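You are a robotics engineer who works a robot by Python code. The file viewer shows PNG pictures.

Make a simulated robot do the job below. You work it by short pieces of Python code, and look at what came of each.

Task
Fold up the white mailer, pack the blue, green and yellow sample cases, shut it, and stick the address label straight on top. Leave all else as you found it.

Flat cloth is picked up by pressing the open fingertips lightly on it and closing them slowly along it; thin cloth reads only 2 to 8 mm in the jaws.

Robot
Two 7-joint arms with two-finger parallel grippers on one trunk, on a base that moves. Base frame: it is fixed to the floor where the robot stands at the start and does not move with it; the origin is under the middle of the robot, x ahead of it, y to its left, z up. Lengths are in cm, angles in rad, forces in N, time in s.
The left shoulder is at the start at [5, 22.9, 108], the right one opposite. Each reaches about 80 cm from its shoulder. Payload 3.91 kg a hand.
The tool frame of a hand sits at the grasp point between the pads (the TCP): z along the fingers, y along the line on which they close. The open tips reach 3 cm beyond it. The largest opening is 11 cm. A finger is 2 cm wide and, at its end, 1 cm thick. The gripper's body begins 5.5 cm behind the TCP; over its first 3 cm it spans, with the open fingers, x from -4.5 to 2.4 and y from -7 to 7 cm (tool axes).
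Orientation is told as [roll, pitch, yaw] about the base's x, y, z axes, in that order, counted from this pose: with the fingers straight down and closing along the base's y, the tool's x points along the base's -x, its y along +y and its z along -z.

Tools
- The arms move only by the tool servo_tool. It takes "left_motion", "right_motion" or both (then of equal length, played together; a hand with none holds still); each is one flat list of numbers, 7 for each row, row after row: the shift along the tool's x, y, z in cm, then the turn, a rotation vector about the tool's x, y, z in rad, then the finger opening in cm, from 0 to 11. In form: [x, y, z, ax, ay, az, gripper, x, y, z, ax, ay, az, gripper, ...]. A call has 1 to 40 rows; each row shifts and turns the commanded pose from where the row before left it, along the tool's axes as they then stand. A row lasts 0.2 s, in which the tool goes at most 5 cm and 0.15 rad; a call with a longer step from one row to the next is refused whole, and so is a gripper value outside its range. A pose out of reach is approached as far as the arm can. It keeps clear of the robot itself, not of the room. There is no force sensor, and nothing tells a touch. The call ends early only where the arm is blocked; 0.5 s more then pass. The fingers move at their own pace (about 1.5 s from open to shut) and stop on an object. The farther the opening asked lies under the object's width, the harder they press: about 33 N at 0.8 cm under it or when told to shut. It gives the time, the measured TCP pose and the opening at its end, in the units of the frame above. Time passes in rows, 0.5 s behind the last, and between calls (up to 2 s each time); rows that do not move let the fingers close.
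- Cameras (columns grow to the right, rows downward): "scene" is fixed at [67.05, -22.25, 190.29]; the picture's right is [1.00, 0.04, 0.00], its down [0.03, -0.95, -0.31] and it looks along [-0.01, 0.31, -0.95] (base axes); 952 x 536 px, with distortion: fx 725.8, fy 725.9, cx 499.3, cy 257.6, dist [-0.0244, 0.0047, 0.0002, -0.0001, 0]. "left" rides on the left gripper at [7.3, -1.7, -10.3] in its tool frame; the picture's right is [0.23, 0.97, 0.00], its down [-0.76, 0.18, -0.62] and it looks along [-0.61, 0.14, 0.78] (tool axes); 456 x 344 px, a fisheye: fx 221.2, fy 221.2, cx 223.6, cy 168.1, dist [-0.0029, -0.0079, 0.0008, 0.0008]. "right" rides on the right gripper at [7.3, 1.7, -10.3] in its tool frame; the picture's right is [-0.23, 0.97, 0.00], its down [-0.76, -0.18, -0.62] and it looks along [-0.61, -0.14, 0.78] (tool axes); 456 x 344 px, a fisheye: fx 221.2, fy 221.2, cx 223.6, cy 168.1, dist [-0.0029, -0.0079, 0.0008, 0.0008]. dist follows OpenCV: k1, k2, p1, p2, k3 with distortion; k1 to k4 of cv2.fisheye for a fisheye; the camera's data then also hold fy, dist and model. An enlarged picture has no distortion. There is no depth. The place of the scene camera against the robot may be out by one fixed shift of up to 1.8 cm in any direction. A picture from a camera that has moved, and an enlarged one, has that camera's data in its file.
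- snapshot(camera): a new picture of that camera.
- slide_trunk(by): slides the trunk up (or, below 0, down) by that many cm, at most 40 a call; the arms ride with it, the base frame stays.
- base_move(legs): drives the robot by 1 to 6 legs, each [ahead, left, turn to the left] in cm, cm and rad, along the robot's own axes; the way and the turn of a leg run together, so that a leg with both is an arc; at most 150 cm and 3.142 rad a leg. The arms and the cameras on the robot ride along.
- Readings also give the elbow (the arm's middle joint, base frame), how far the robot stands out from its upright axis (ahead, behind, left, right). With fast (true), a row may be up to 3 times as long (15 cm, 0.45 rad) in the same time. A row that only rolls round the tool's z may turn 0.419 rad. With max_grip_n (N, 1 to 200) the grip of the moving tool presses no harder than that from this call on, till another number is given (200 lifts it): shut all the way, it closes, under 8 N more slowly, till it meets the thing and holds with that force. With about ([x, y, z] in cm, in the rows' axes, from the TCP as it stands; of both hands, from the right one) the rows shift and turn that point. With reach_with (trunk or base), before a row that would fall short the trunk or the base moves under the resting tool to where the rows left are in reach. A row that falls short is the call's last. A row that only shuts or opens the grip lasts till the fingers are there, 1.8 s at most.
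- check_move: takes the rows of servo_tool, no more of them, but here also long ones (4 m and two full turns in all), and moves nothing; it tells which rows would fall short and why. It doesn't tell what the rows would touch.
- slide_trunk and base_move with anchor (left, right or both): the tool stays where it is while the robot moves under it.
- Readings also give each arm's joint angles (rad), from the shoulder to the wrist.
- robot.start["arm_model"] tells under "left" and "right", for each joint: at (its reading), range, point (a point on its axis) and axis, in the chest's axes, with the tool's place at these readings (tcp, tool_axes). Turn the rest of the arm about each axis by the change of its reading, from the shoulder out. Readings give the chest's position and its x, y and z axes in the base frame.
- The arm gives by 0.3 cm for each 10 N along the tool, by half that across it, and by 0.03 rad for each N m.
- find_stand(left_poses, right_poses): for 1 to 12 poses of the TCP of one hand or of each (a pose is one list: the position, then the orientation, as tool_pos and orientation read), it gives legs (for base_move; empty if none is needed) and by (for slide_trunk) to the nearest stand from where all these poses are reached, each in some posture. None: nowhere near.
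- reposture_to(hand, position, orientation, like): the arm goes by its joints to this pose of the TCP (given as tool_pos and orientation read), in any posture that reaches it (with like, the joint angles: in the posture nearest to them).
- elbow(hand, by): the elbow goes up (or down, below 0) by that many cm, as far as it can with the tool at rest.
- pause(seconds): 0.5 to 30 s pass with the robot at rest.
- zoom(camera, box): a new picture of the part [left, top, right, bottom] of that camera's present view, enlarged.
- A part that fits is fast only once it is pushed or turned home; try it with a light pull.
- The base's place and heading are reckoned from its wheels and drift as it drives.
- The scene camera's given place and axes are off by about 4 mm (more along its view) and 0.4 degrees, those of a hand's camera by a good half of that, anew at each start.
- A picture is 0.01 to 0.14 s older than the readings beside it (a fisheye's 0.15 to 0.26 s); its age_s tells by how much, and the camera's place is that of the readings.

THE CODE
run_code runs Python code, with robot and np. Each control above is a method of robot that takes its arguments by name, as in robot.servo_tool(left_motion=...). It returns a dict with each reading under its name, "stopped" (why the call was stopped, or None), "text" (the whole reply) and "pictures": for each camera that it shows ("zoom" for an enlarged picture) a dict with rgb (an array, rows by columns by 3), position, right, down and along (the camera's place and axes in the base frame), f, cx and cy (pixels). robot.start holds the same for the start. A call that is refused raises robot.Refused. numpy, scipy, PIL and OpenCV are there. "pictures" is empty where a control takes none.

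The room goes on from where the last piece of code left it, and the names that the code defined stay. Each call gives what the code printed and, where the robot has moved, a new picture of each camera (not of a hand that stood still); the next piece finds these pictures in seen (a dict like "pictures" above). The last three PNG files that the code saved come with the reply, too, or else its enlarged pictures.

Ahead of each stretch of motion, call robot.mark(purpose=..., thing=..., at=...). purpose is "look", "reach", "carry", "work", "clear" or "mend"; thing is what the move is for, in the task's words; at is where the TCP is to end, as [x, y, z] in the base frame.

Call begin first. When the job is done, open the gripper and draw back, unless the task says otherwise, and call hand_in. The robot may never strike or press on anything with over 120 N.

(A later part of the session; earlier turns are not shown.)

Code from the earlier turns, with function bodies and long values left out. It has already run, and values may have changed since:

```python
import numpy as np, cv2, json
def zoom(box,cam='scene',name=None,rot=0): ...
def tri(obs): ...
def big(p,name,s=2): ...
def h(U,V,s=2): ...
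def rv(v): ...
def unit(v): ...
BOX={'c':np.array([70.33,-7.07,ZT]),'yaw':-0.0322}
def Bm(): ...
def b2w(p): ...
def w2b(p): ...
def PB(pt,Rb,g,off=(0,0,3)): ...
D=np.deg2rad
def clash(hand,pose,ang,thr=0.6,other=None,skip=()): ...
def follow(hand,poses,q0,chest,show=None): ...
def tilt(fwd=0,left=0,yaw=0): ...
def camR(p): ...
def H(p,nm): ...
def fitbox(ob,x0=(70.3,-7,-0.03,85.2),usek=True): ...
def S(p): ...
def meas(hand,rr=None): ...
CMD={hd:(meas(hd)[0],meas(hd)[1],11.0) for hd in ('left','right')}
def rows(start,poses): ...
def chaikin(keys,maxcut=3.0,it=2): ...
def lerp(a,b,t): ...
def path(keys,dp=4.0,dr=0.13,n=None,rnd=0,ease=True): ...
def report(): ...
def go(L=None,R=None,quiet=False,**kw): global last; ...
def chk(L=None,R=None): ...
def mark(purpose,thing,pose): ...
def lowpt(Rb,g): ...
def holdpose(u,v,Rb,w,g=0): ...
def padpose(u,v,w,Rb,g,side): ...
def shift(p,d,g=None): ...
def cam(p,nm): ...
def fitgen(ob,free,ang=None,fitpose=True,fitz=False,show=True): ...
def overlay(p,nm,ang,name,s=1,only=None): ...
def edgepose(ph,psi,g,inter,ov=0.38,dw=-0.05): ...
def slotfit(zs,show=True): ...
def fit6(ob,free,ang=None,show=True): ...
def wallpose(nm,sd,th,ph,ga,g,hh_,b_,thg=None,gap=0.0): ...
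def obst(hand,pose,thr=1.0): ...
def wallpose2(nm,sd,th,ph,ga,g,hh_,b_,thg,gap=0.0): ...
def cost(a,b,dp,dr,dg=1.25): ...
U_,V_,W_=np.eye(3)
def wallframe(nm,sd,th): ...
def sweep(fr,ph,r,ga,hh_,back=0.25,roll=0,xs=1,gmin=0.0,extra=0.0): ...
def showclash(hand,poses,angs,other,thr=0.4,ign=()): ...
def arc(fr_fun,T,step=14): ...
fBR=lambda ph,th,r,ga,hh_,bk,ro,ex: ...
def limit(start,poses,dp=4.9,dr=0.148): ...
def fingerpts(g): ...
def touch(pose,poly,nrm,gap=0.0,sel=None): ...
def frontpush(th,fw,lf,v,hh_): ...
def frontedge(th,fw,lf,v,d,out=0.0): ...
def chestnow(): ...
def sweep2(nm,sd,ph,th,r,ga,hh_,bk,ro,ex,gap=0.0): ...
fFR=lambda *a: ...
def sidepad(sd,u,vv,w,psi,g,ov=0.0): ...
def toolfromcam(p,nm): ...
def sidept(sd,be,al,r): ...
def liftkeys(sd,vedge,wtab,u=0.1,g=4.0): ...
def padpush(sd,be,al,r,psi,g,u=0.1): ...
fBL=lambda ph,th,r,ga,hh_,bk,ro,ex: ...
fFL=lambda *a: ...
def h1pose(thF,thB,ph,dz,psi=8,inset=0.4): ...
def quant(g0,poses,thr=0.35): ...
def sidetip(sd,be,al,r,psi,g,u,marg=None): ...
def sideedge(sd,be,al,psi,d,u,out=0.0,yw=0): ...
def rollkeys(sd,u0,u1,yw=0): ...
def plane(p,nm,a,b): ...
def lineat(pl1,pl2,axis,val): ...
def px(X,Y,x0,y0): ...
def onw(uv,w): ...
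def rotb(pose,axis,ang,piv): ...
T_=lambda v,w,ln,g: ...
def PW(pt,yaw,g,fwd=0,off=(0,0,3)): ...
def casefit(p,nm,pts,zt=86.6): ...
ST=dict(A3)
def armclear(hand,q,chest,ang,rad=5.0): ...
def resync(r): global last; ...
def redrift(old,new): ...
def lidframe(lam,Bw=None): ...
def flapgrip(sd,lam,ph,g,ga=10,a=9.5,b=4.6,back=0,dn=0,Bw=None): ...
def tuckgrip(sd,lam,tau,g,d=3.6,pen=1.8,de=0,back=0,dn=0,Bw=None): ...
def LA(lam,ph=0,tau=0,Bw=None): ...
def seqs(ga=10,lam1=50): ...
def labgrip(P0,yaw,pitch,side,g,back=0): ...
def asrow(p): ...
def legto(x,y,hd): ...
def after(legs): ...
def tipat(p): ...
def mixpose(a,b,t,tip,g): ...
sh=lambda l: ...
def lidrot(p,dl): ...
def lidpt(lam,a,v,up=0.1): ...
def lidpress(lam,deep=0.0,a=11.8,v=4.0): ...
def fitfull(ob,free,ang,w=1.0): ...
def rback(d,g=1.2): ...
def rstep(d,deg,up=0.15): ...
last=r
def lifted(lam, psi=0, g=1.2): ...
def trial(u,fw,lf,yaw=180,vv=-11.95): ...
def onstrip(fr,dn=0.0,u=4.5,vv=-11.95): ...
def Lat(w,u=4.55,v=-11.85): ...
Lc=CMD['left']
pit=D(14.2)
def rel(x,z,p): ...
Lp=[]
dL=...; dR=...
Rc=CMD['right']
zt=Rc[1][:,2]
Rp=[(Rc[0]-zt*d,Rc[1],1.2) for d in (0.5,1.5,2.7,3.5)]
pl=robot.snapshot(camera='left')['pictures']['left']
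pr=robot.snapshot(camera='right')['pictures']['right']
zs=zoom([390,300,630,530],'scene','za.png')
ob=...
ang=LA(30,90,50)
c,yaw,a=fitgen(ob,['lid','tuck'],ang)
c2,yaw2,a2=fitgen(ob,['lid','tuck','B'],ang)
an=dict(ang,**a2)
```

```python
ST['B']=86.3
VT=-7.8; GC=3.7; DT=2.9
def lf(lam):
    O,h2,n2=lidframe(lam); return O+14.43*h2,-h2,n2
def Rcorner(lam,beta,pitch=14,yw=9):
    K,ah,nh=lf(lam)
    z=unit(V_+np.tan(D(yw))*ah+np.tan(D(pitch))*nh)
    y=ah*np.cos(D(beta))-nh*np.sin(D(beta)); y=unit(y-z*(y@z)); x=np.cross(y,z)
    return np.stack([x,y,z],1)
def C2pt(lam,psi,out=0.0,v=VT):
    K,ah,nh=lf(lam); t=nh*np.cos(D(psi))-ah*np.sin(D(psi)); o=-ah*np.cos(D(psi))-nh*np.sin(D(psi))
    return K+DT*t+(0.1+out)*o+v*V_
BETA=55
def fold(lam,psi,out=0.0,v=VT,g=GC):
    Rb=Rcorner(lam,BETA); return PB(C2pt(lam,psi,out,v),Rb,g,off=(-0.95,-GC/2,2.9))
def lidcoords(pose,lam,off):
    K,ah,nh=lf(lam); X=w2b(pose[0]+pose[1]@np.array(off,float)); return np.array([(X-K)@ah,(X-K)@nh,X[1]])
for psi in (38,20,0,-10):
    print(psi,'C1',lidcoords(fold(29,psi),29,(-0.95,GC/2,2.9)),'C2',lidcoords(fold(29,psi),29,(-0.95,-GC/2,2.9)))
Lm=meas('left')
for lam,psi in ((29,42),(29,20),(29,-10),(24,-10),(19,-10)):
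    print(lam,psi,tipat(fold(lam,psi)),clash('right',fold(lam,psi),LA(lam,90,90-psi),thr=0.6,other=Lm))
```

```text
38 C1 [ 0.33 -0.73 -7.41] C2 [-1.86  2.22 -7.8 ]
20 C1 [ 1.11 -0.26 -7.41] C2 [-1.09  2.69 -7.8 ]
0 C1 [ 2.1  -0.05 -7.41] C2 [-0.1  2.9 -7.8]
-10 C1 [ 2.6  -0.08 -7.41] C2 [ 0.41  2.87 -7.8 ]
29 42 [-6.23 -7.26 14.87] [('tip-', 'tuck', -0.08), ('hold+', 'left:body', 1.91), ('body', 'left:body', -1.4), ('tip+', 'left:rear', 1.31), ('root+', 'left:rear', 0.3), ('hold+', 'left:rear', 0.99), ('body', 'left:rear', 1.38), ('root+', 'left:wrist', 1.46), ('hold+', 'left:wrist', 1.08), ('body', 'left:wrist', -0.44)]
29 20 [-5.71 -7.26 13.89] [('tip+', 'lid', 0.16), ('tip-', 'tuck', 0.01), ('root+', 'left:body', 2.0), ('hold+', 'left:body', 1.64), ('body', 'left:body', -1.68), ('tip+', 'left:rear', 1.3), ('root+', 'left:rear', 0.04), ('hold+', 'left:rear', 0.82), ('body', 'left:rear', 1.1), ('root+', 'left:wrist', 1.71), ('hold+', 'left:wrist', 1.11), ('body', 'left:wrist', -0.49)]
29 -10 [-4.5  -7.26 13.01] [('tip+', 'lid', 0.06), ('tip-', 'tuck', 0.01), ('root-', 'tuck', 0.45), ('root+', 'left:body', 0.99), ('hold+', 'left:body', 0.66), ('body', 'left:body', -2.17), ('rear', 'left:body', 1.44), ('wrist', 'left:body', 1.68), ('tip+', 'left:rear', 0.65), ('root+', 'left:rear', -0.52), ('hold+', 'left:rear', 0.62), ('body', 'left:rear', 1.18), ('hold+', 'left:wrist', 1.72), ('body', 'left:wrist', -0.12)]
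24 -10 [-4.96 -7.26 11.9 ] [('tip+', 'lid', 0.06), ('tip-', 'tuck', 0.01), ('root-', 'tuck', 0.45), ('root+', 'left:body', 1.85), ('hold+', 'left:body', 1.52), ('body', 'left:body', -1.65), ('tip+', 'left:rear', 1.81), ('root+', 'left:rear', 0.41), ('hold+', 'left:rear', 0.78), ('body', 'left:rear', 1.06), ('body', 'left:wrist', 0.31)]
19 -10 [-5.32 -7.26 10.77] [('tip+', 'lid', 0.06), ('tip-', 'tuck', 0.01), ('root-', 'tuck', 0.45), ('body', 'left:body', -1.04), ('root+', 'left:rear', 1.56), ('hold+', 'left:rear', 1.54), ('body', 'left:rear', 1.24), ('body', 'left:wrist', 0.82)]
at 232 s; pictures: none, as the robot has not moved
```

```python
def Rcorner(lam,beta,pitch=14,yw=40):
    K,ah,nh=lf(lam)
    z=unit(V_*np.cos(D(yw))+np.sin(D(yw))*ah+np.tan(D(pitch))*nh)
    d=ah*np.cos(D(beta))-nh*np.sin(D(beta))      # wanted direction in the (a,n) plane; add a v part so it is square to z
    y=unit(d-V_*(d@z)/z[1]); x=np.cross(y,z)
    return np.stack([x,y,z],1)
def fold(lam,psi,out=0.0,v=None,g=None,yw=40,beta=None,pitch=14):
    Rb=Rcorner(lam,BETA if beta is None else beta,pitch,yw); return PB(C2pt(lam,psi,out,VT if v is None else v),Rb,GC if g is None else g,off=(-0.95,-GC/2,2.9))
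VT=-7.0
for yw in (30,40,50):
    print('yw',yw,'R',Rcorner(29,55,14,yw).round(2).tolist())
    print('C1',lidcoords(fold(29,-10,yw=yw),29,(-0.95,GC/2,2.9)))
    for lam,psi in ((29,42),(29,20),(29,-10),(19,-10)):
        print(lam,psi,tipat(fold(lam,psi,yw=yw)),clash('right',fold(lam,psi,yw=yw),LA(lam,90,90-psi),thr=0.5,other=Lm))
print(Bm().T@CMD['right'][1])
```

```text
yw 30 R [[-0.32, 0.89, 0.31], [0.53, -0.09, 0.84], [0.78, 0.44, -0.45]]
C1 [ 2.52 -0.14 -7.35]
29 42 [-6.13 -6.58 14.82] [('tip-', 'tuck', -0.04), ('body', 'left:body', 0.81), ('tip+', 'left:rear', 1.95), ('root+', 'left:rear', 1.55), ('body', 'left:rear', 1.75), ('body', 'left:wrist', 0.01)]
29 20 [-5.61 -6.58 13.84] [('tip+', 'lid', 0.21), ('tip-', 'tuck', 0.05), ('body', 'left:body', 0.58), ('tip+', 'left:rear', 1.78), ('root+', 'left:rear', 1.27), ('hold+', 'left:rear', 1.78), ('body', 'left:rear', 1.15), ('body', 'left:wrist', -0.25)]
29 -10 [-4.39 -6.58 12.96] [('tip+', 'lid', 0.08), ('tip-', 'tuck', 0.08), ('body', 'left:body', -0.31), ('tip+', 'left:rear', 1.09), ('root+', 'left:rear', 0.5), ('hold+', 'left:rear', 0.81), ('body', 'left:rear', 0.38), ('hold+', 'left:wrist', 1.96), ('body', 'left:wrist', -0.95)]
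19 -10 [-5.21 -6.58 10.74] [('tip+', 'lid', 0.08), ('tip-', 'tuck', 0.08), ('body', 'left:body', 1.52), ('body', 'left:rear', 1.13), ('body', 'left:wrist', 1.61)]
yw 40 R [[-0.21, 0.88, 0.43], [0.64, -0.21, 0.74], [0.74, 0.43, -0.51]]
C1 [ 2.48 -0.09 -7.78]
29 42 [-6.04 -6.71 14.76] [('tip-', 'tuck', -0.08), ('root+', 'left:rear', 1.89), ('body', 'left:wrist', 0.86)]
29 20 [-5.52 -6.71 13.78] [('tip+', 'lid', 0.18), ('tip-', 'tuck', 0.06), ('body', 'left:body', 1.68), ('tip+', 'left:rear', 1.93), ('root+', 'left:rear', 1.58), ('body', 'left:rear', 1.61), ('body', 'left:wrist', 0.56)]
29 -10 [-4.3  -6.71 12.9 ] [('tip+', 'lid', 0.06), ('tip-', 'tuck', 0.08), ('body', 'left:body', 0.66), ('tip+', 'left:rear', 1.24), ('root+', 'left:rear', 0.77), ('hold+', 'left:rear', 1.53), ('body', 'left:rear', 0.63), ('body', 'left:wrist', -0.22)]
19 -10 [-5.11 -6.71 10.69] [('tip+', 'lid', 0.06), ('tip-', 'tuck', 0.08), ('body', 'left:rear', 1.83)]
yw 50 R [[-0.06, 0.84, 0.53], [0.7, -0.34, 0.62], [0.71, 0.41, -0.57]]
C1 [ 2.4   0.03 -8.27]
29 42 [-5.95 -6.91 14.69] [('tip-', 'tuck', -0.1), ('body', 'left:wrist', 1.85)]
29 20 [-5.43 -6.91 13.71] [('tip+', 'lid', 0.05), ('tip+', 'tuck', 0.31), ('tip-', 'tuck', 0.07), ('tip+', 'left:rear', 2.0), ('root+', 'left:rear', 1.96), ('body', 'left:wrist', 1.55)]
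29 -10 [-4.21 -6.91 12.83] [('tip+', 'lid', -0.1), ('tip-', 'tuck', 0.03), ('body', 'left:body', 1.88), ('tip+', 'left:rear', 1.34), ('root+', 'left:rear', 1.02), ('body', 'left:rear', 1.05), ('body', 'left:wrist', 0.59)]
19 -10 [-5.01 -6.91 10.64] [('tip+', 'lid', -0.1), ('tip-', 'tuck', 0.03)]
[[ 0.41  0.89  0.21]
 [-0.03 -0.22  0.97]
 [ 0.91 -0.41 -0.07]]
at 232 s; pictures: none, as the robot has not moved
```

```python
VT=-7.6; DT=2.8; BETA=38; GC=4.6; YW=12
def Rcorner(lam,beta,pitch=14,yw=None):
    yw=YW if yw is None else yw
    K,ah,nh=lf(lam)
    z=unit(V_*np.cos(D(yw))+np.sin(D(yw))*ah+np.tan(D(pitch))*nh)
    d=ah*np.cos(D(beta))-nh*np.sin(D(beta)); y=unit(d-V_*(d@z)/z[1]); x=np.cross(y,z)
    return np.stack([x,y,z],1)
def fold(lam,psi,out=0.0,v=None,g=None,beta=None):
    Rb=Rcorner(lam,BETA if beta is None else beta); return PB(C2pt(lam,psi,out,VT if v is None else v),Rb,GC if g is None else g,off=(-0.95,-GC/2,2.9))
for psi in (38,20,0,-10):
    print(psi,'C1',lidcoords(fold(29,psi),29,(-0.95,GC/2,2.9)))
O_,_,_=lidframe(29); print('hinge',O_)
RLh=tilt(12,3,180)
Lhold=PB([O_[0]+0.45,-0.5,6.65],RLh,0)
Lc=CMD['left']; Lm=meas('left')
kL=[Lc,shift(Lc,[0.5,-0.1,2.9]),PB([7.8,-10.5,10.2],Bm().T@Lc[1],0),PB([O_[0]+0.6,-1.2,9.6],RLh,0),PB([O_[0]+0.45,-0.5,7.8],RLh,0)]
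Lp=path(kL,dp=3.6,rnd=1)+[lerp(kL[-1],Lhold,0.55),Lhold]
for p in Lp: print(tipat(p),clash('left',p,LA(29,90,52),thr=0.4))
Rc=CMD['right']; zt=Rc[1][:,2]
pre=fold(29,42,out=0.9,v=-11.6); near=fold(29,42,out=0.7)
kR=[Rc,(Rc[0]-zt*1.5,Rc[1],1.8),pre]
Rp=path(kR,dp=2.5,dr=0.11,rnd=1,n=len(Lp))
for p,q in zip(Rp,Lp): print(tipat(p),round(p[2],1),clash('right',p,LA(29,90,52),thr=0.4,other=q))
for lam,psi in ((29,42),(29,20),(29,-10),(24,-10),(19,-10),(17,-10)):
    print(lam,psi,tipat(fold(lam,psi)),clash('right',fold(lam,psi),LA(lam,90,90-psi),thr=0.6,other=Lhold))
chk(L=Lp,R=Rp+[near,fold(29,20),fold(29,-10),fold(19,-10)])
```

```text
38 C1 [ 1.82 -0.69 -7.65]
20 C1 [ 2.57 -0.23 -7.65]
0 C1 [ 3.52 -0.03 -7.65]
-10 C1 [ 4.01 -0.06 -7.65]
hinge [7.89 0.   7.17]
[  4.97 -11.88   8.07] [('tip-', 'lid', 0.14), ('tip-', 'fR', 0.15)]
[  7.26 -10.57   9.93] []
[ 8.03 -7.33 10.  ] []
[ 8.28 -3.95  9.78] []
[ 8.43 -1.2   9.15] []
[ 8.34 -0.5   7.8 ] [('tip-', 'B', 0.39), ('tip+', 'lid', 0.06), ('tip-', 'lid', 0.0)]
[ 8.34 -0.5   7.17] [('tip+', 'B', -0.18), ('tip-', 'B', -0.23), ('tip+', 'lid', -0.36), ('tip-', 'lid', -0.41)]
[ 8.34 -0.5   6.65] [('tip+', 'B', -0.38), ('tip-', 'B', -0.36), ('tip+', 'lid', -0.55), ('tip-', 'lid', -0.57)]
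[ -6.67 -11.56  12.7 ] 1.7 []
[ -6.58 -11.75  13.16] 2.3 []
[ -6.42 -11.68  13.6 ] 2.7 []
[ -6.24 -11.59  14.03] 3.2 []
[ -6.05 -11.47  14.46] 3.6 []
[ -5.85 -11.36  14.87] 4.0 []
[ -5.67 -11.27  15.23] 4.4 []
[ -5.57 -11.23  15.41] 4.6 []
29 42 [-5.27 -7.23 14.56] [('tip-', 'tuck', -0.02)]
29 20 [-4.77 -7.23 13.62] [('tip+', 'lid', 0.12), ('tip-', 'tuck', 0.03)]
29 -10 [-3.6  -7.23 12.77] [('tip+', 'lid', 0.01), ('tip-', 'tuck', 0.05), ('root-', 'tuck', 0.43)]
24 -10 [-4.04 -7.23 11.74] [('tip+', 'lid', 0.01), ('tip-', 'tuck', 0.05), ('root-', 'tuck', 0.43)]
19 -10 [-4.4  -7.23 10.69] [('tip+', 'lid', 0.01), ('tip-', 'tuck', 0.05), ('root-', 'tuck', 0.43)]
17 -10 [-4.51 -7.23 10.26] [('tip+', 'lid', 0.01), ('tip-', 'tuck', 0.05), ('root-', 'tuck', 0.43)]
left 8 every row is in reach
right 12 every row is in reach
at 232 s; pictures: scene
```

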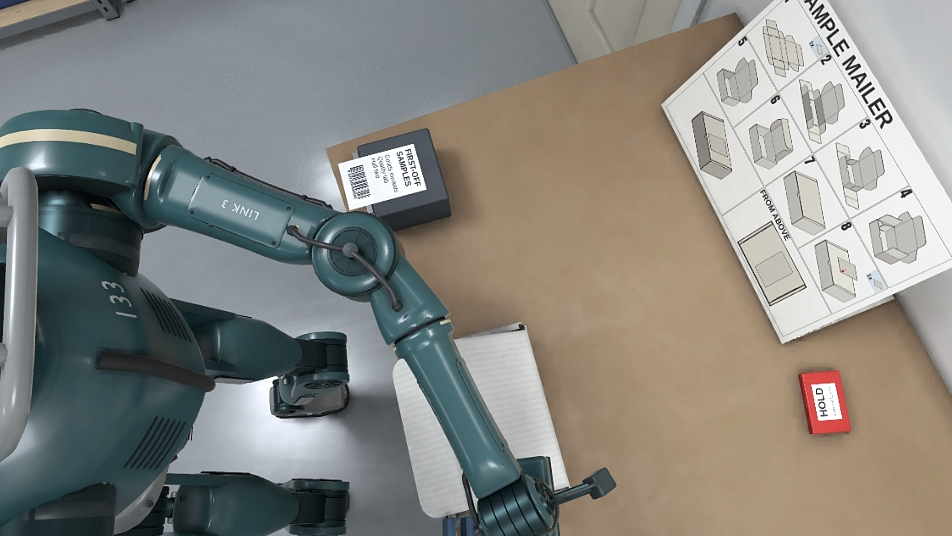

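```python
Lhold=PB([O_[0]+0.7,-0.5,6.8],RLh,0)
kL=[Lc,shift(Lc,[0.3,-0.45,3.3]),PB([7.8,-11.2,10.4],Bm().T@Lc[1],0),PB([O_[0]+0.8,-1.2,9.6],RLh,0),PB([O_[0]+0.7,-0.5,7.9],RLh,0)]
Lp=path(kL,dp=3.4,rnd=1)+[lerp(kL[-1],Lhold,0.55),Lhold]
print([clash('left',p,LA(29,90,52),thr=0.3) for p in Lp[:4]])
Rp=path([Rc,(Rc[0]-zt*1.6,Rc[1],1.8),fold(29,42,out=0.9,v=-11.8)],dp=2.5,dr=0.11,rnd=1,n=len(Lp))
mark('mend','white mailer: hold it at the hinge for tucking the lid in again',Lhold)
go(L=Lp,R=Rp)
pl=robot.snapshot(camera='left')['pictures']['left']; big(pl,'zl.png')
pr=robot.snapshot(camera='right')['pictures']['right']; big(pr,'zr.png')
zs=zoom([380,300,620,536],'scene','za.png')
```

```text
[[('tip-', 'oR', 0.28), ('tip-', 'sR', 0.25), ('tip-', 'iR', 0.28)], [], [], []]
left tip(box) [ 8.7  -0.57  7.59] err(box) [ 0.1  -0.06  0.79] rot err [-4. -6.  1.] g 0.01 q [ 1.57  0.09 -1.74  1.25 -1.72  1.32  1.39]
right tip(box) [ -5.73 -11.46  15.19] err(box) [-0.14 -0.03 -0.23] rot err [4. 0. 9.] g 4.57 q [ 0.59  0.91 -0.56  1.63 -0.89  1.39 -1.51]
t 234.3 stopped None chest [20.16, -14.15, 119.07]
at 234 s; pictures: scene, right, left, zl.png, zr.png, za.png
```

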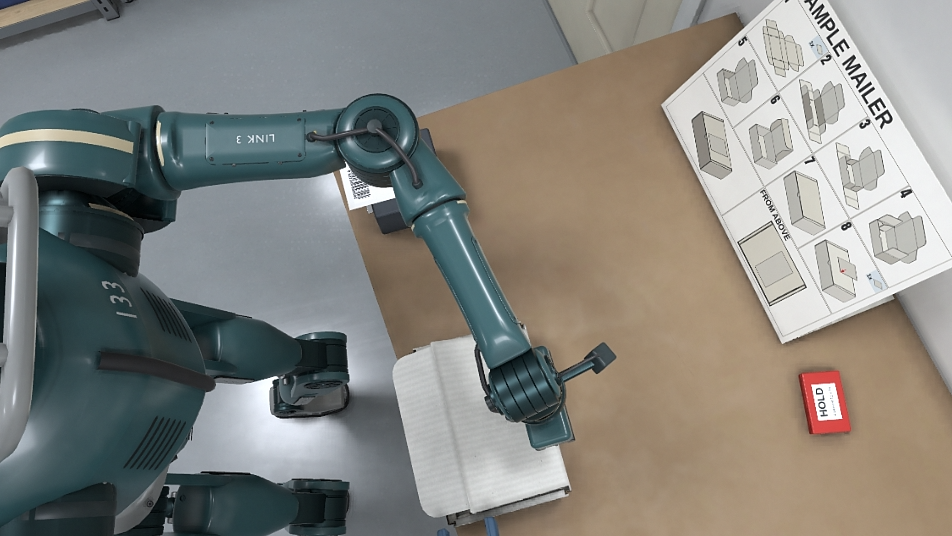

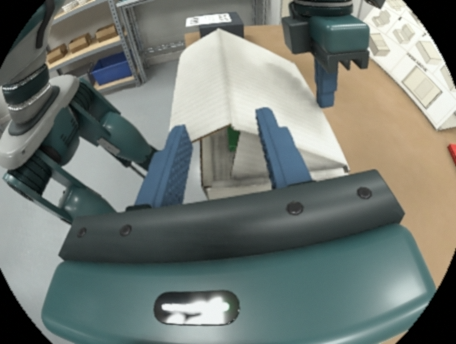

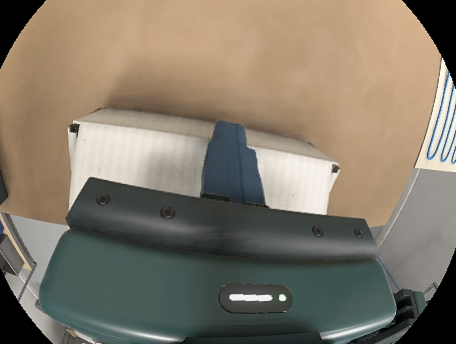

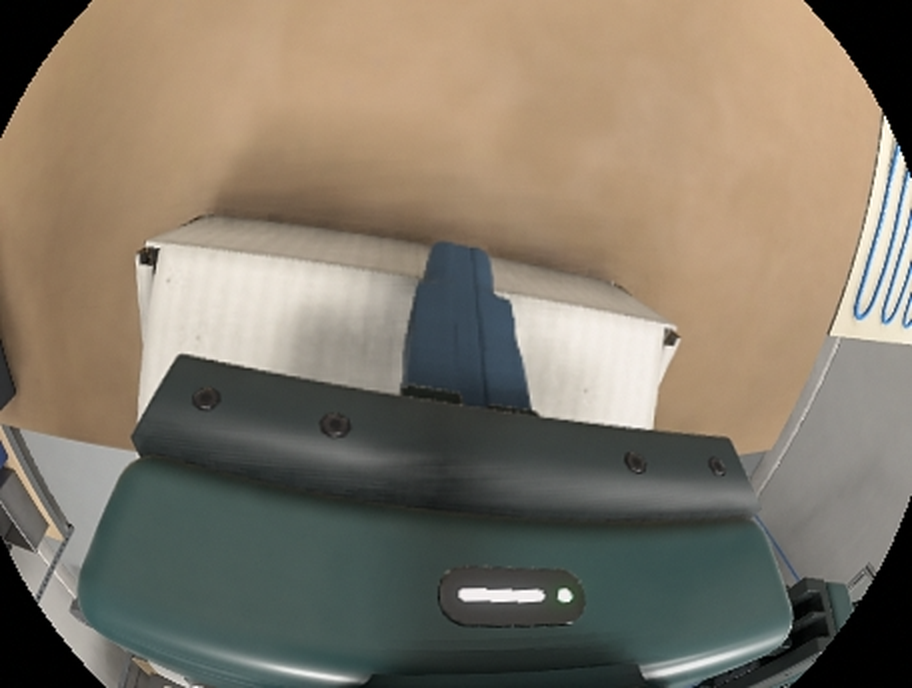

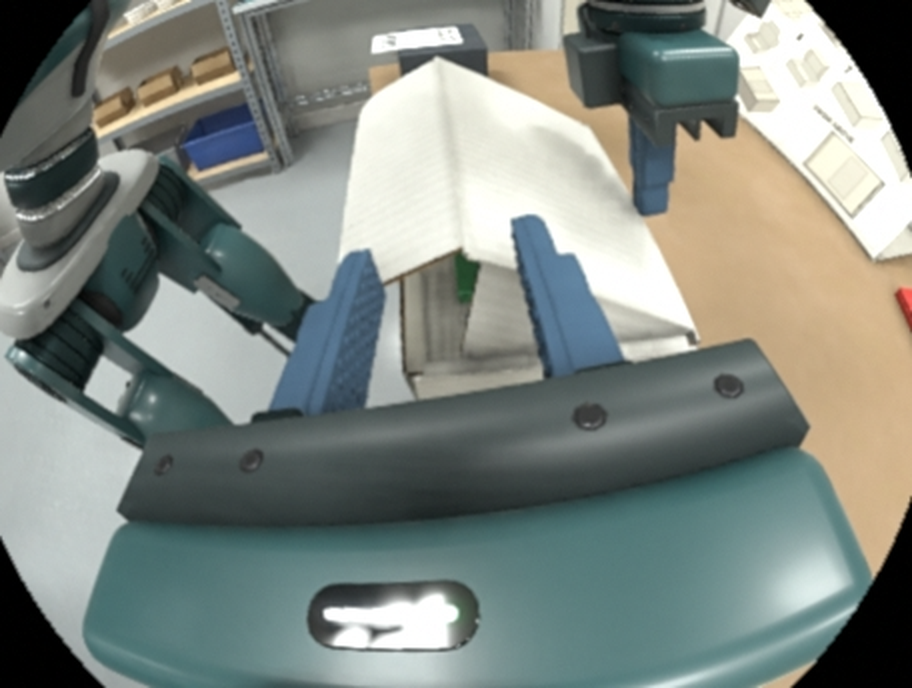

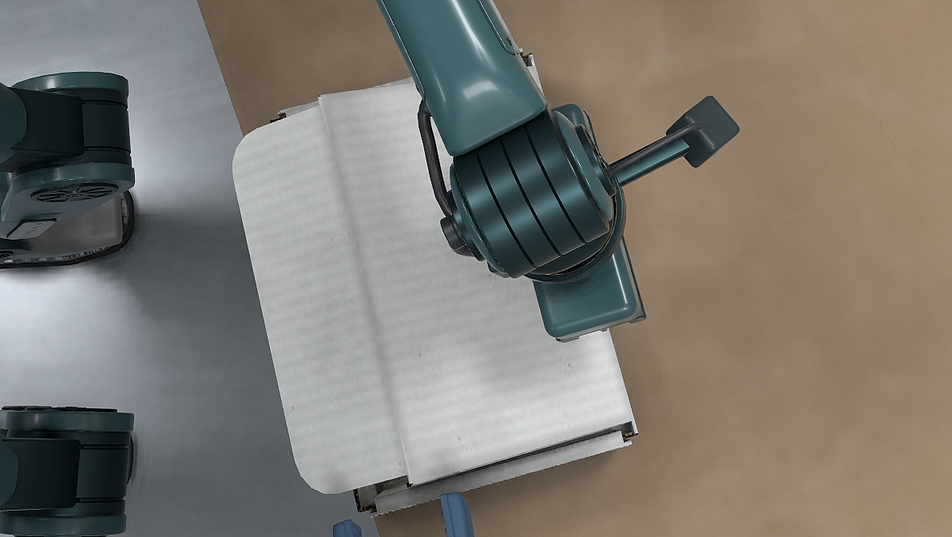

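```python
obR=[('right',pr,h(436,58),('lid',2)),('right',pr,h(467,258),('lid',3)),('right',pr,h(463,249),('tuck',0)),('right',pr,h(696,333),('B',3)),('right',pr,h(590,127),('B',2)),('right',pr,h(408,375),('F',3))]
obS=[('scene',zs,uv,sp) for uv,sp in [((410,485),('lid',3)),((320,96),('lid',2)),((637,433),('B',3)),((630,445),('oR',2)),((372,516),('oR',3)),((358,512),('F',3)),((524,50),('oL',2)),((533,54),('B',2)),((232,168),('tuck',4)),((298,465),('tuck',3))]]
obL=[('left',pl,h(*uv),sp) for uv,sp in [((147,241),('B',2)),((678,327),('B',3)),((136,252),('oL',2)),((680,338),('oR',2))]]
ang=LA(29,90,52)
c,yaw,a=fitgen(obR+obS+obL,['lid','tuck','B','F'],ang); print('lam',180-a['lid']-a['B'])
c2,yaw2,a2=fitgen(obR+obL+obS[-2:],['lid','tuck','B','F'],ang); print('lam',180-a2['lid']-a2['B'])
print('corner by tri',tri([(cam(pr,'right'),*h(467,258)),(cam(zs,'scene'),410,485)]), 'model',b2w(lidpt(29,14.43,-10.52)))
```

```text
c [ 66.45 -14.1   85.1 ] yaw 0.2832 {'lid': 65.7, 'tuck': 55.2, 'B': 86.4, 'F': 83.9} res [0.17 0.16 0.26 0.55 0.35 0.18 0.15 0.14 0.14 0.2  0.22 0.08 0.03 0.13 0.49 0.4  0.18 0.29 0.08 0.25]
lam 27.89999999999999
c [ 66.44 -14.01  85.1 ] yaw 0.2824 {'lid': 65.3, 'tuck': 56.4, 'B': 87.1, 'F': 83.4} res [0.13 0.08 0.18 0.45 0.4  0.25 0.25 0.28 0.02 0.2  0.44 0.48]
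lam 27.60000000000001
corner by tri (array([ 64.69, -25.63,  99.11]), [0.14465642704350215, 0.1446564270435038]) model [ 64.92 -25.57  99.35]
at 234 s; pictures: none, as the robot has not moved
```

```python
BOX['c']=np.array([66.45,-14.08,85.1]); BOX['yaw']=0.283; ST['B']=86.6; ST['F']=83.6
cmp_=np.array([0.1,0,0.2])
LM=28.2
def fc(lam,psi,**k): return shift(fold(lam,psi,**k),cmp_)
kR=[CMD['right'],fc(LM,38,out=0.8,v=-9.2),fc(LM,36,out=0.35)]
Rp=path(kR,dp=2.2,rnd=1,ease=False)+[fc(LM,p) for p in (28,16,4,-5,-10)]
for p in Rp: print(tipat(p),clash('right',p,LA(28,90,55),thr=0.3,other=meas('left')))
mark('work','white mailer: fold the tuck in',Rp[-1])
go(R=Rp)
pr=robot.snapshot(camera='right')['pictures']['right']; big(pr,'zr.png')
zs=zoom([380,300,620,536],'scene','za.png')
```

```text
[-5.56 -9.34 15.17] []
[-5.36 -7.23 14.62] []
[-5.03 -7.23 13.96] [('tip-', 'tuck', -0.13)]
[-4.67 -7.23 13.5 ] [('tip+', 'lid', 0.27), ('tip-', 'tuck', -0.44), ('root-', 'tuck', 0.17)]
[-4.22 -7.23 13.12] [('tip+', 'lid', 0.18), ('tip-', 'tuck', -0.56), ('root-', 'tuck', -0.05)]
[-3.84 -7.23 12.9 ] [('tip+', 'lid', 0.14), ('tip-', 'tuck', -0.54), ('root-', 'tuck', -0.14)]
[-3.61 -7.23 12.81] [('tip+', 'lid', 0.21), ('tip-', 'tuck', -0.57), ('root-', 'tuck', -0.23)]
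left tip(box) [ 8.8  -0.67  7.48] err(box) [ 0.17 -0.05  0.67] rot err [ -6. -14.   3.] g 0.01 q [ 1.57  0.09 -1.74  1.25 -1.72  1.31  1.4 ]
right tip(box) [-4.02 -7.38 12.81] err(box) [-0.36 -0.16 -0.  ] rot err [ 2.  7. 14.] g 4.66 q [ 0.61  0.8  -0.62  1.61 -0.98  1.32 -1.51]
t 236.1 stopped None chest [20.27, -14.32, 119.01]
at 236 s; pictures: scene, right, zr.png, za.png
```

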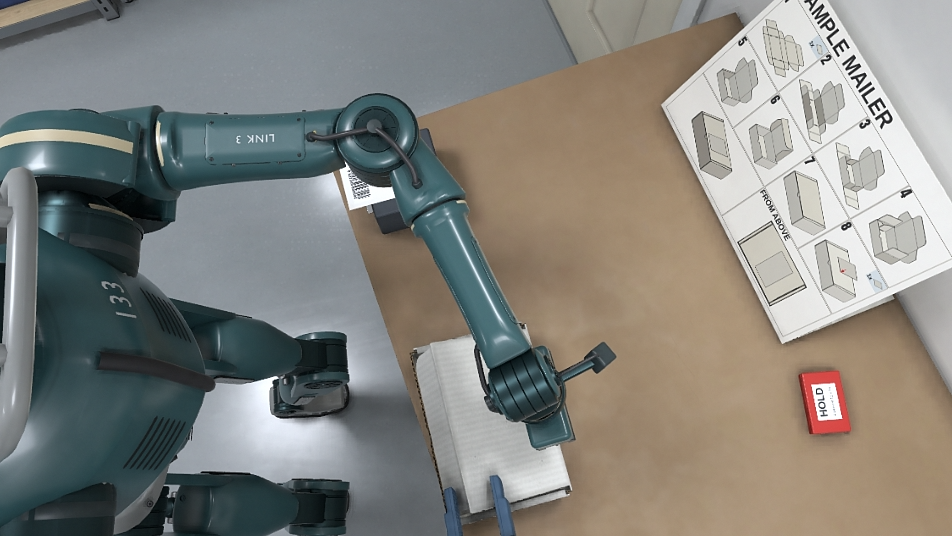

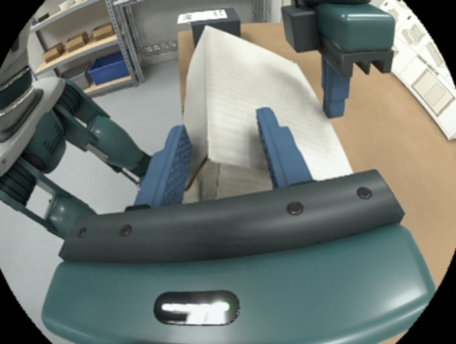

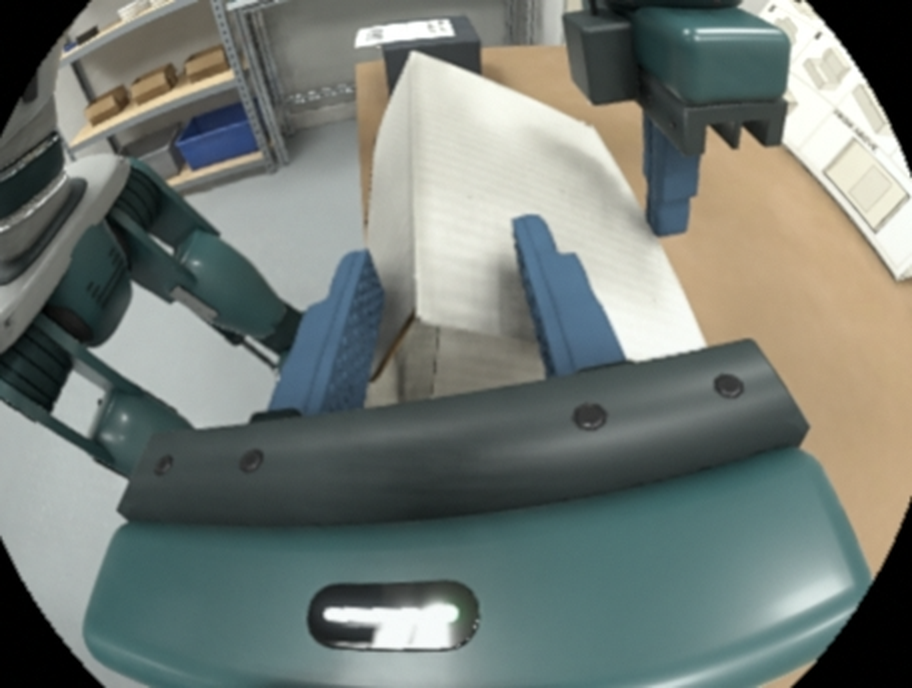

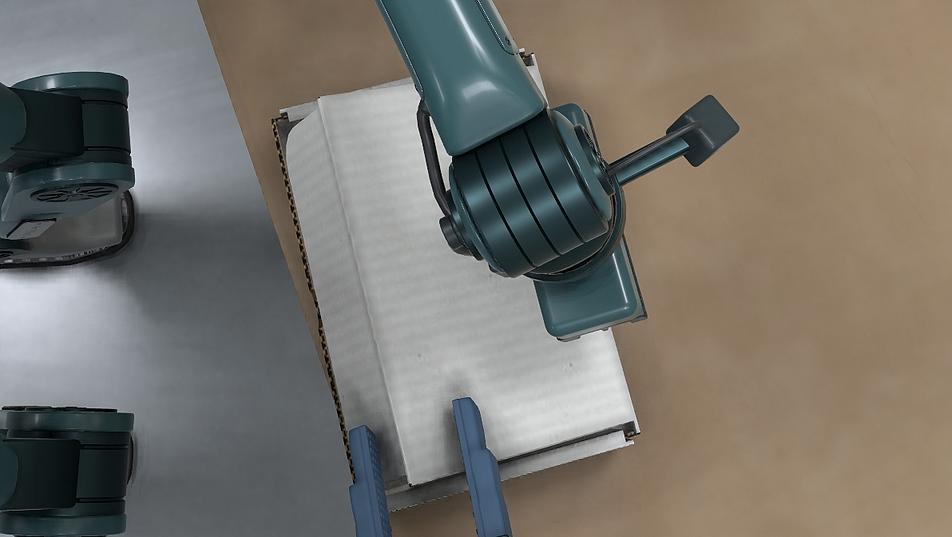

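```python
z1=zoom([400,335,480,400],'scene','z1.png')
z2=zoom([420,440,510,530],'scene','z2.png')
z3=zoom([160,110,240,205],'right','z3.png')
```

```text
at 236 s; pictures: z1.png, z2.png, z3.png
```

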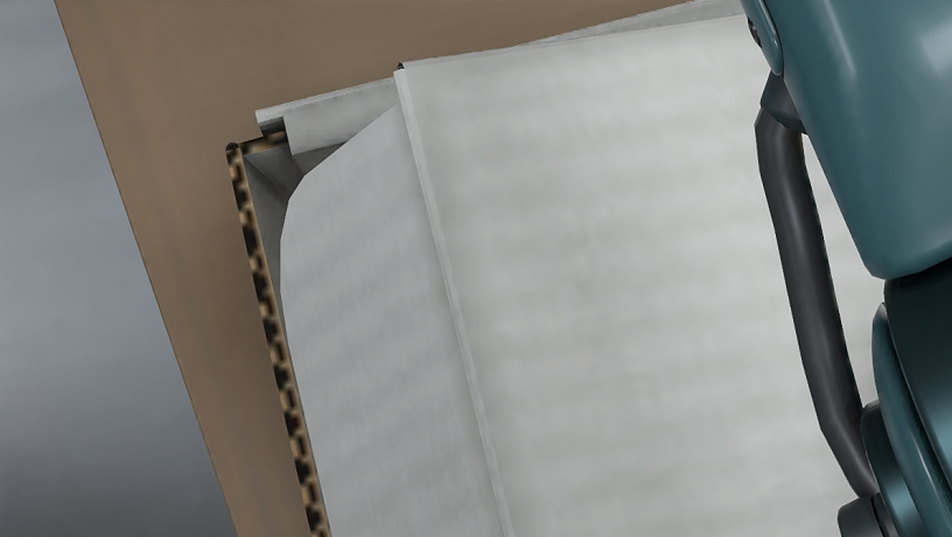

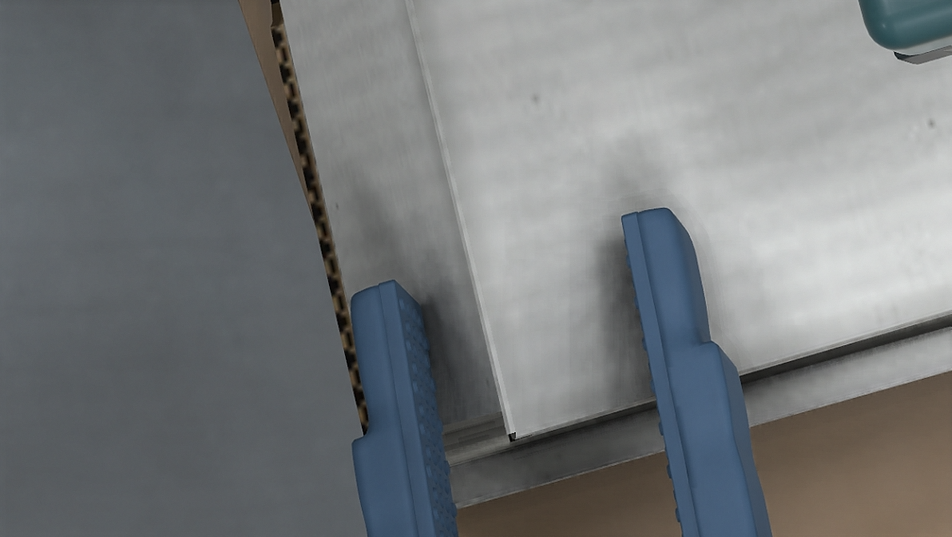

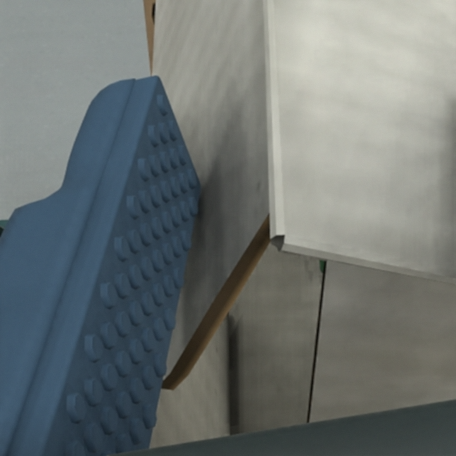

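```python
Rp=[fc(28.1,-16),fc(27.6,-21),fc(27.0,-22)]
for p in Rp: print(lidcoords(p,27.5,(-0.95,GC/2,2.9)))
go(R=Rp)
z1=zoom([400,335,480,400],'scene','z1.png')
z2=zoom([420,440,510,530],'scene','z2.png')
pr=robot.snapshot(camera='right')['pictures']['right']; big(pr,'zr.png')
```

```text
[ 4.3  -0.44 -7.65]
[ 4.53 -0.42 -7.65]
[ 4.58 -0.34 -7.65]
left tip(box) [ 8.77 -0.66  7.49] err(box) [ 0.14 -0.05  0.68] rot err [ -2. -11.   3.] g 0.01 q [ 1.57  0.09 -1.74  1.25 -1.72  1.31  1.4 ]
right tip(box) [-3.53 -7.28 12.29] err(box) [-0.32 -0.06 -0.16] rot err [ 5.  9. 15.] g 4.66 q [ 0.6   0.78 -0.62  1.59 -0.98  1.32 -1.54]
t 237.2 stopped None chest [20.27, -14.33, 119.01]
at 237 s; pictures: scene, right, z1.png, z2.png, zr.png
```

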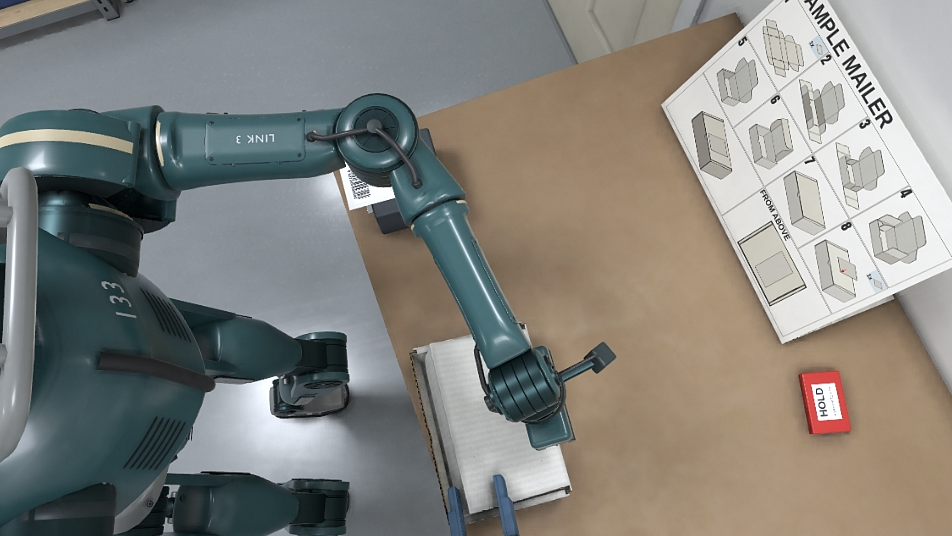

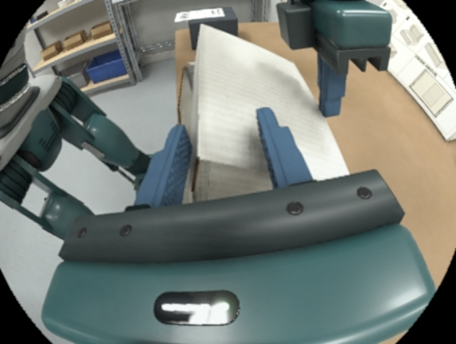

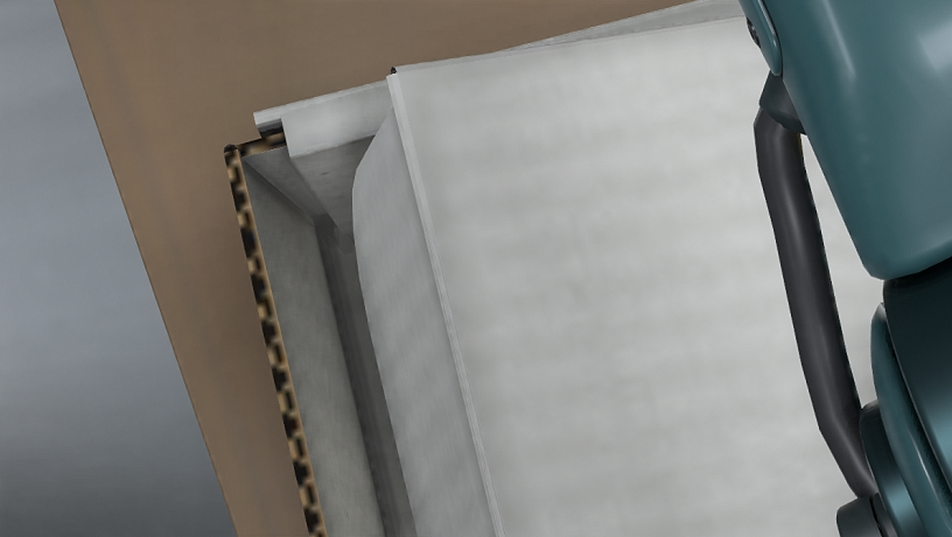

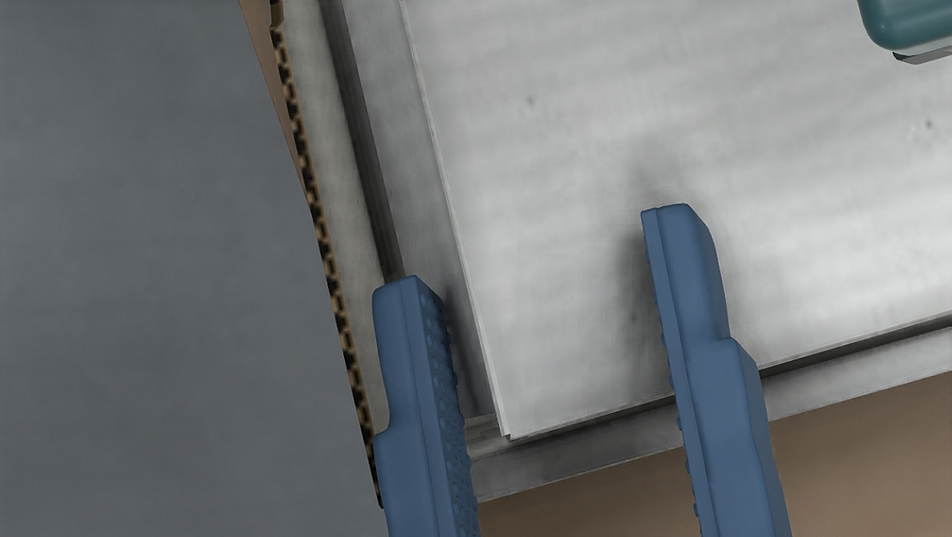

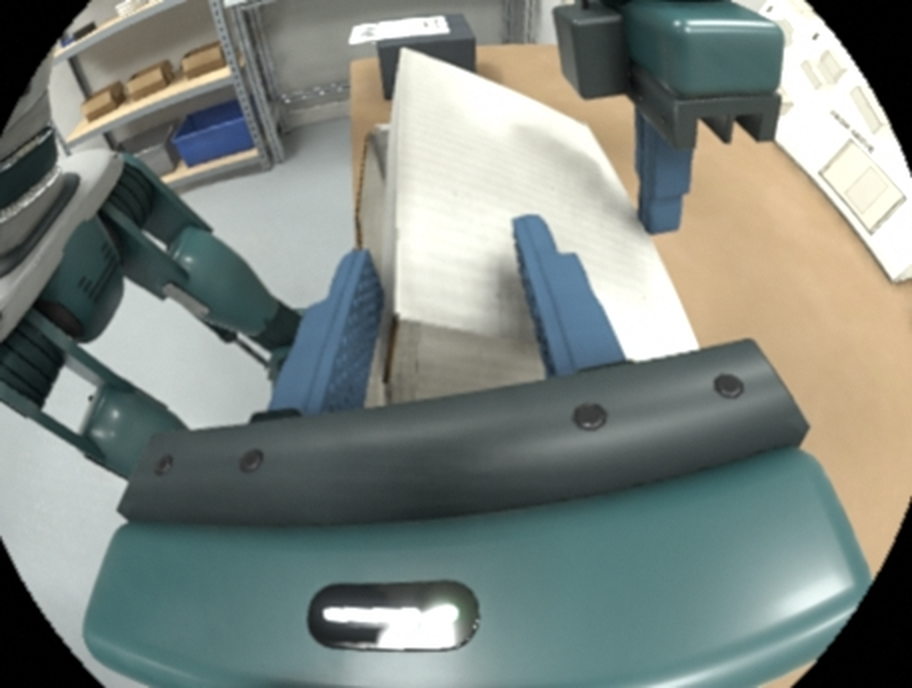

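```python
A1=4.55
def top(lam,beta,g,dn=0.0):
    K,ah,nh=lf(lam); Rb=Rcorner(lam,beta)
    p=PB(K+A1*ah+(-0.1+dn)*nh-7.65*V_,Rb,g,off=(-0.95,g/2,2.9))
    return shift(p,[0.05,0,0.12])
seqA=[(25.5,38,4.6),(23,38,4.6),(20.5,35,4.6),(18,28,5.0),(15.5,20,5.5),(13.5,13,5.5)]
seqB=[(11.5,6,5.5),(9,0,5.5),(7,-4,5.5)]
seqC=[(4.5,-7,5.5),(2.5,-8,5.5)]
seqD=[(0,-9,5.5),(-2.0,-9,5.5)]
for s_ in seqA+seqB+seqC+seqD:
    p=top(*s_); print(s_,tipat(p),'C2',lidcoords(p,s_[0],(-0.95,-s_[2]/2,2.9))[:2],[c for c in clash('right',p,LA(s_[0],90,90),thr=0.5,other=meas('left')) if c[1] not in ('lid','tuck')])
chk(R=[top(*s_) for s_ in seqA+seqB+seqC+seqD])
print(cost(CMD['right'],top(*seqA[0]),4,0.13))
```

```text
(25.5, 38, 4.6) [-3.4  -7.23 11.98] C2 [0.92 2.6 ] []
(23, 38, 4.6) [-3.6  -7.23 11.49] C2 [0.92 2.6 ] []
(20.5, 35, 4.6) [-3.75 -7.19 11.11] C2 [0.79 2.41] []
(18, 28, 5.0) [-4.05 -7.09 10.87] C2 [0.16 2.11] []
(15.5, 20, 5.5) [-4.35 -6.97 10.69] C2 [-0.57  1.64] []
(13.5, 13, 5.5) [-4.34 -6.88 10.6 ] C2 [-0.73  1.  ] []
(11.5, 6, 5.5) [-4.31 -6.81 10.5 ] C2 [-0.8   0.34] []
(9, 0, 5.5) [-4.29 -6.76 10.23] C2 [-0.8  -0.23] []
(7, -4, 5.5) [-4.28 -6.73  9.97] C2 [-0.76 -0.6 ] []
(4.5, -7, 5.5) [-4.31 -6.71  9.57] C2 [-0.72 -0.88] []
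(2.5, -8, 5.5) [-4.36 -6.7   9.18] C2 [-0.69 -0.97] []
(0, -9, 5.5) [-4.4  -6.7   8.69] C2 [-0.67 -1.05] [('root+', 'sR', 0.5)]
(-2.0, -9, 5.5) [-4.44 -6.7   8.26] C2 [-0.67 -1.05] [('root+', 'oR', 0.33), ('root+', 'sR', 0.19), ('root+', 'iR', 0.22)]
right 13 every row is in reach
0.20138414446088573
at 237 s; pictures: scene
```

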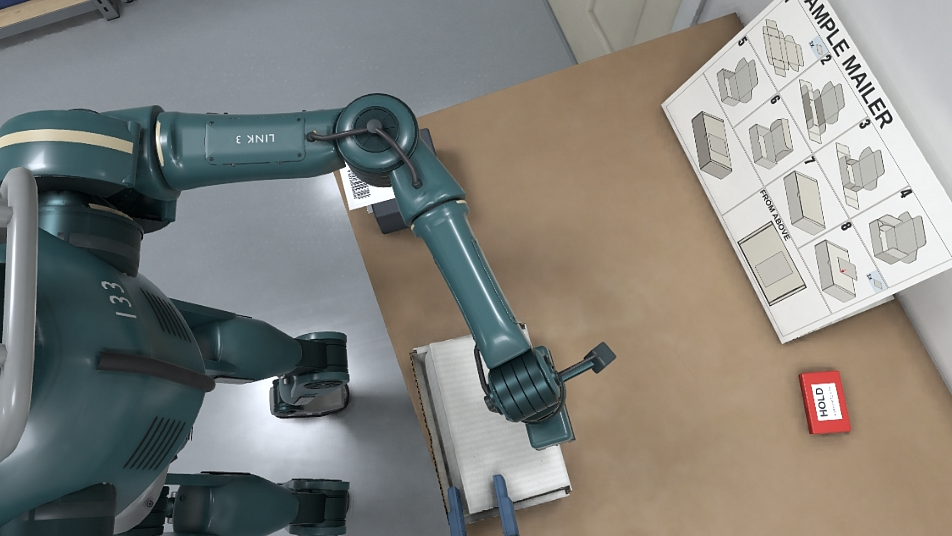

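```python
mark('work','white mailer: press the lid shut',top(*seqD[-1]))
for sq in (seqA,seqB,seqC):
    go(R=[top(*s_) for s_ in sq],quiet=True)
    m=meas('right'); e=Bm().T@((m[0]+3*m[1][:,2])-(CMD['right'][0]+3*CMD['right'][1][:,2]))
    print(sq[-1],'tip err',e,last['stopped'])
    if e[2]>0.35 or last['stopped']: break
report()
pr=robot.snapshot(camera='right')['pictures']['right']; big(pr,'zr.png')
zs=zoom([380,300,620,536],'scene','za.png')
```

```text
(13.5, 13, 5.5) tip err [ 0.04  0.01 -0.09] None
(7, -4, 5.5) tip err [ 0.02 -0.08  0.19] None
(2.5, -8, 5.5) tip err [-0.06 -0.14 -0.15] None
left tip(box) [ 8.67 -0.7   7.45] err(box) [ 0.06 -0.08  0.65] rot err [-5. -6.  1.] g 0.01 q [ 1.57  0.09 -1.74  1.25 -1.72  1.31  1.39]
right tip(box) [-4.41 -6.84  9.03] err(box) [-0.04 -0.15 -0.18] rot err [8. 1. 7.] g 5.46 q [ 0.45  0.84 -0.63  1.67 -0.93  1.11 -1.24]
t 240.5 stopped None chest [20.29, -14.31, 119.01]
at 240 s; pictures: scene, right, zr.png, za.png
```

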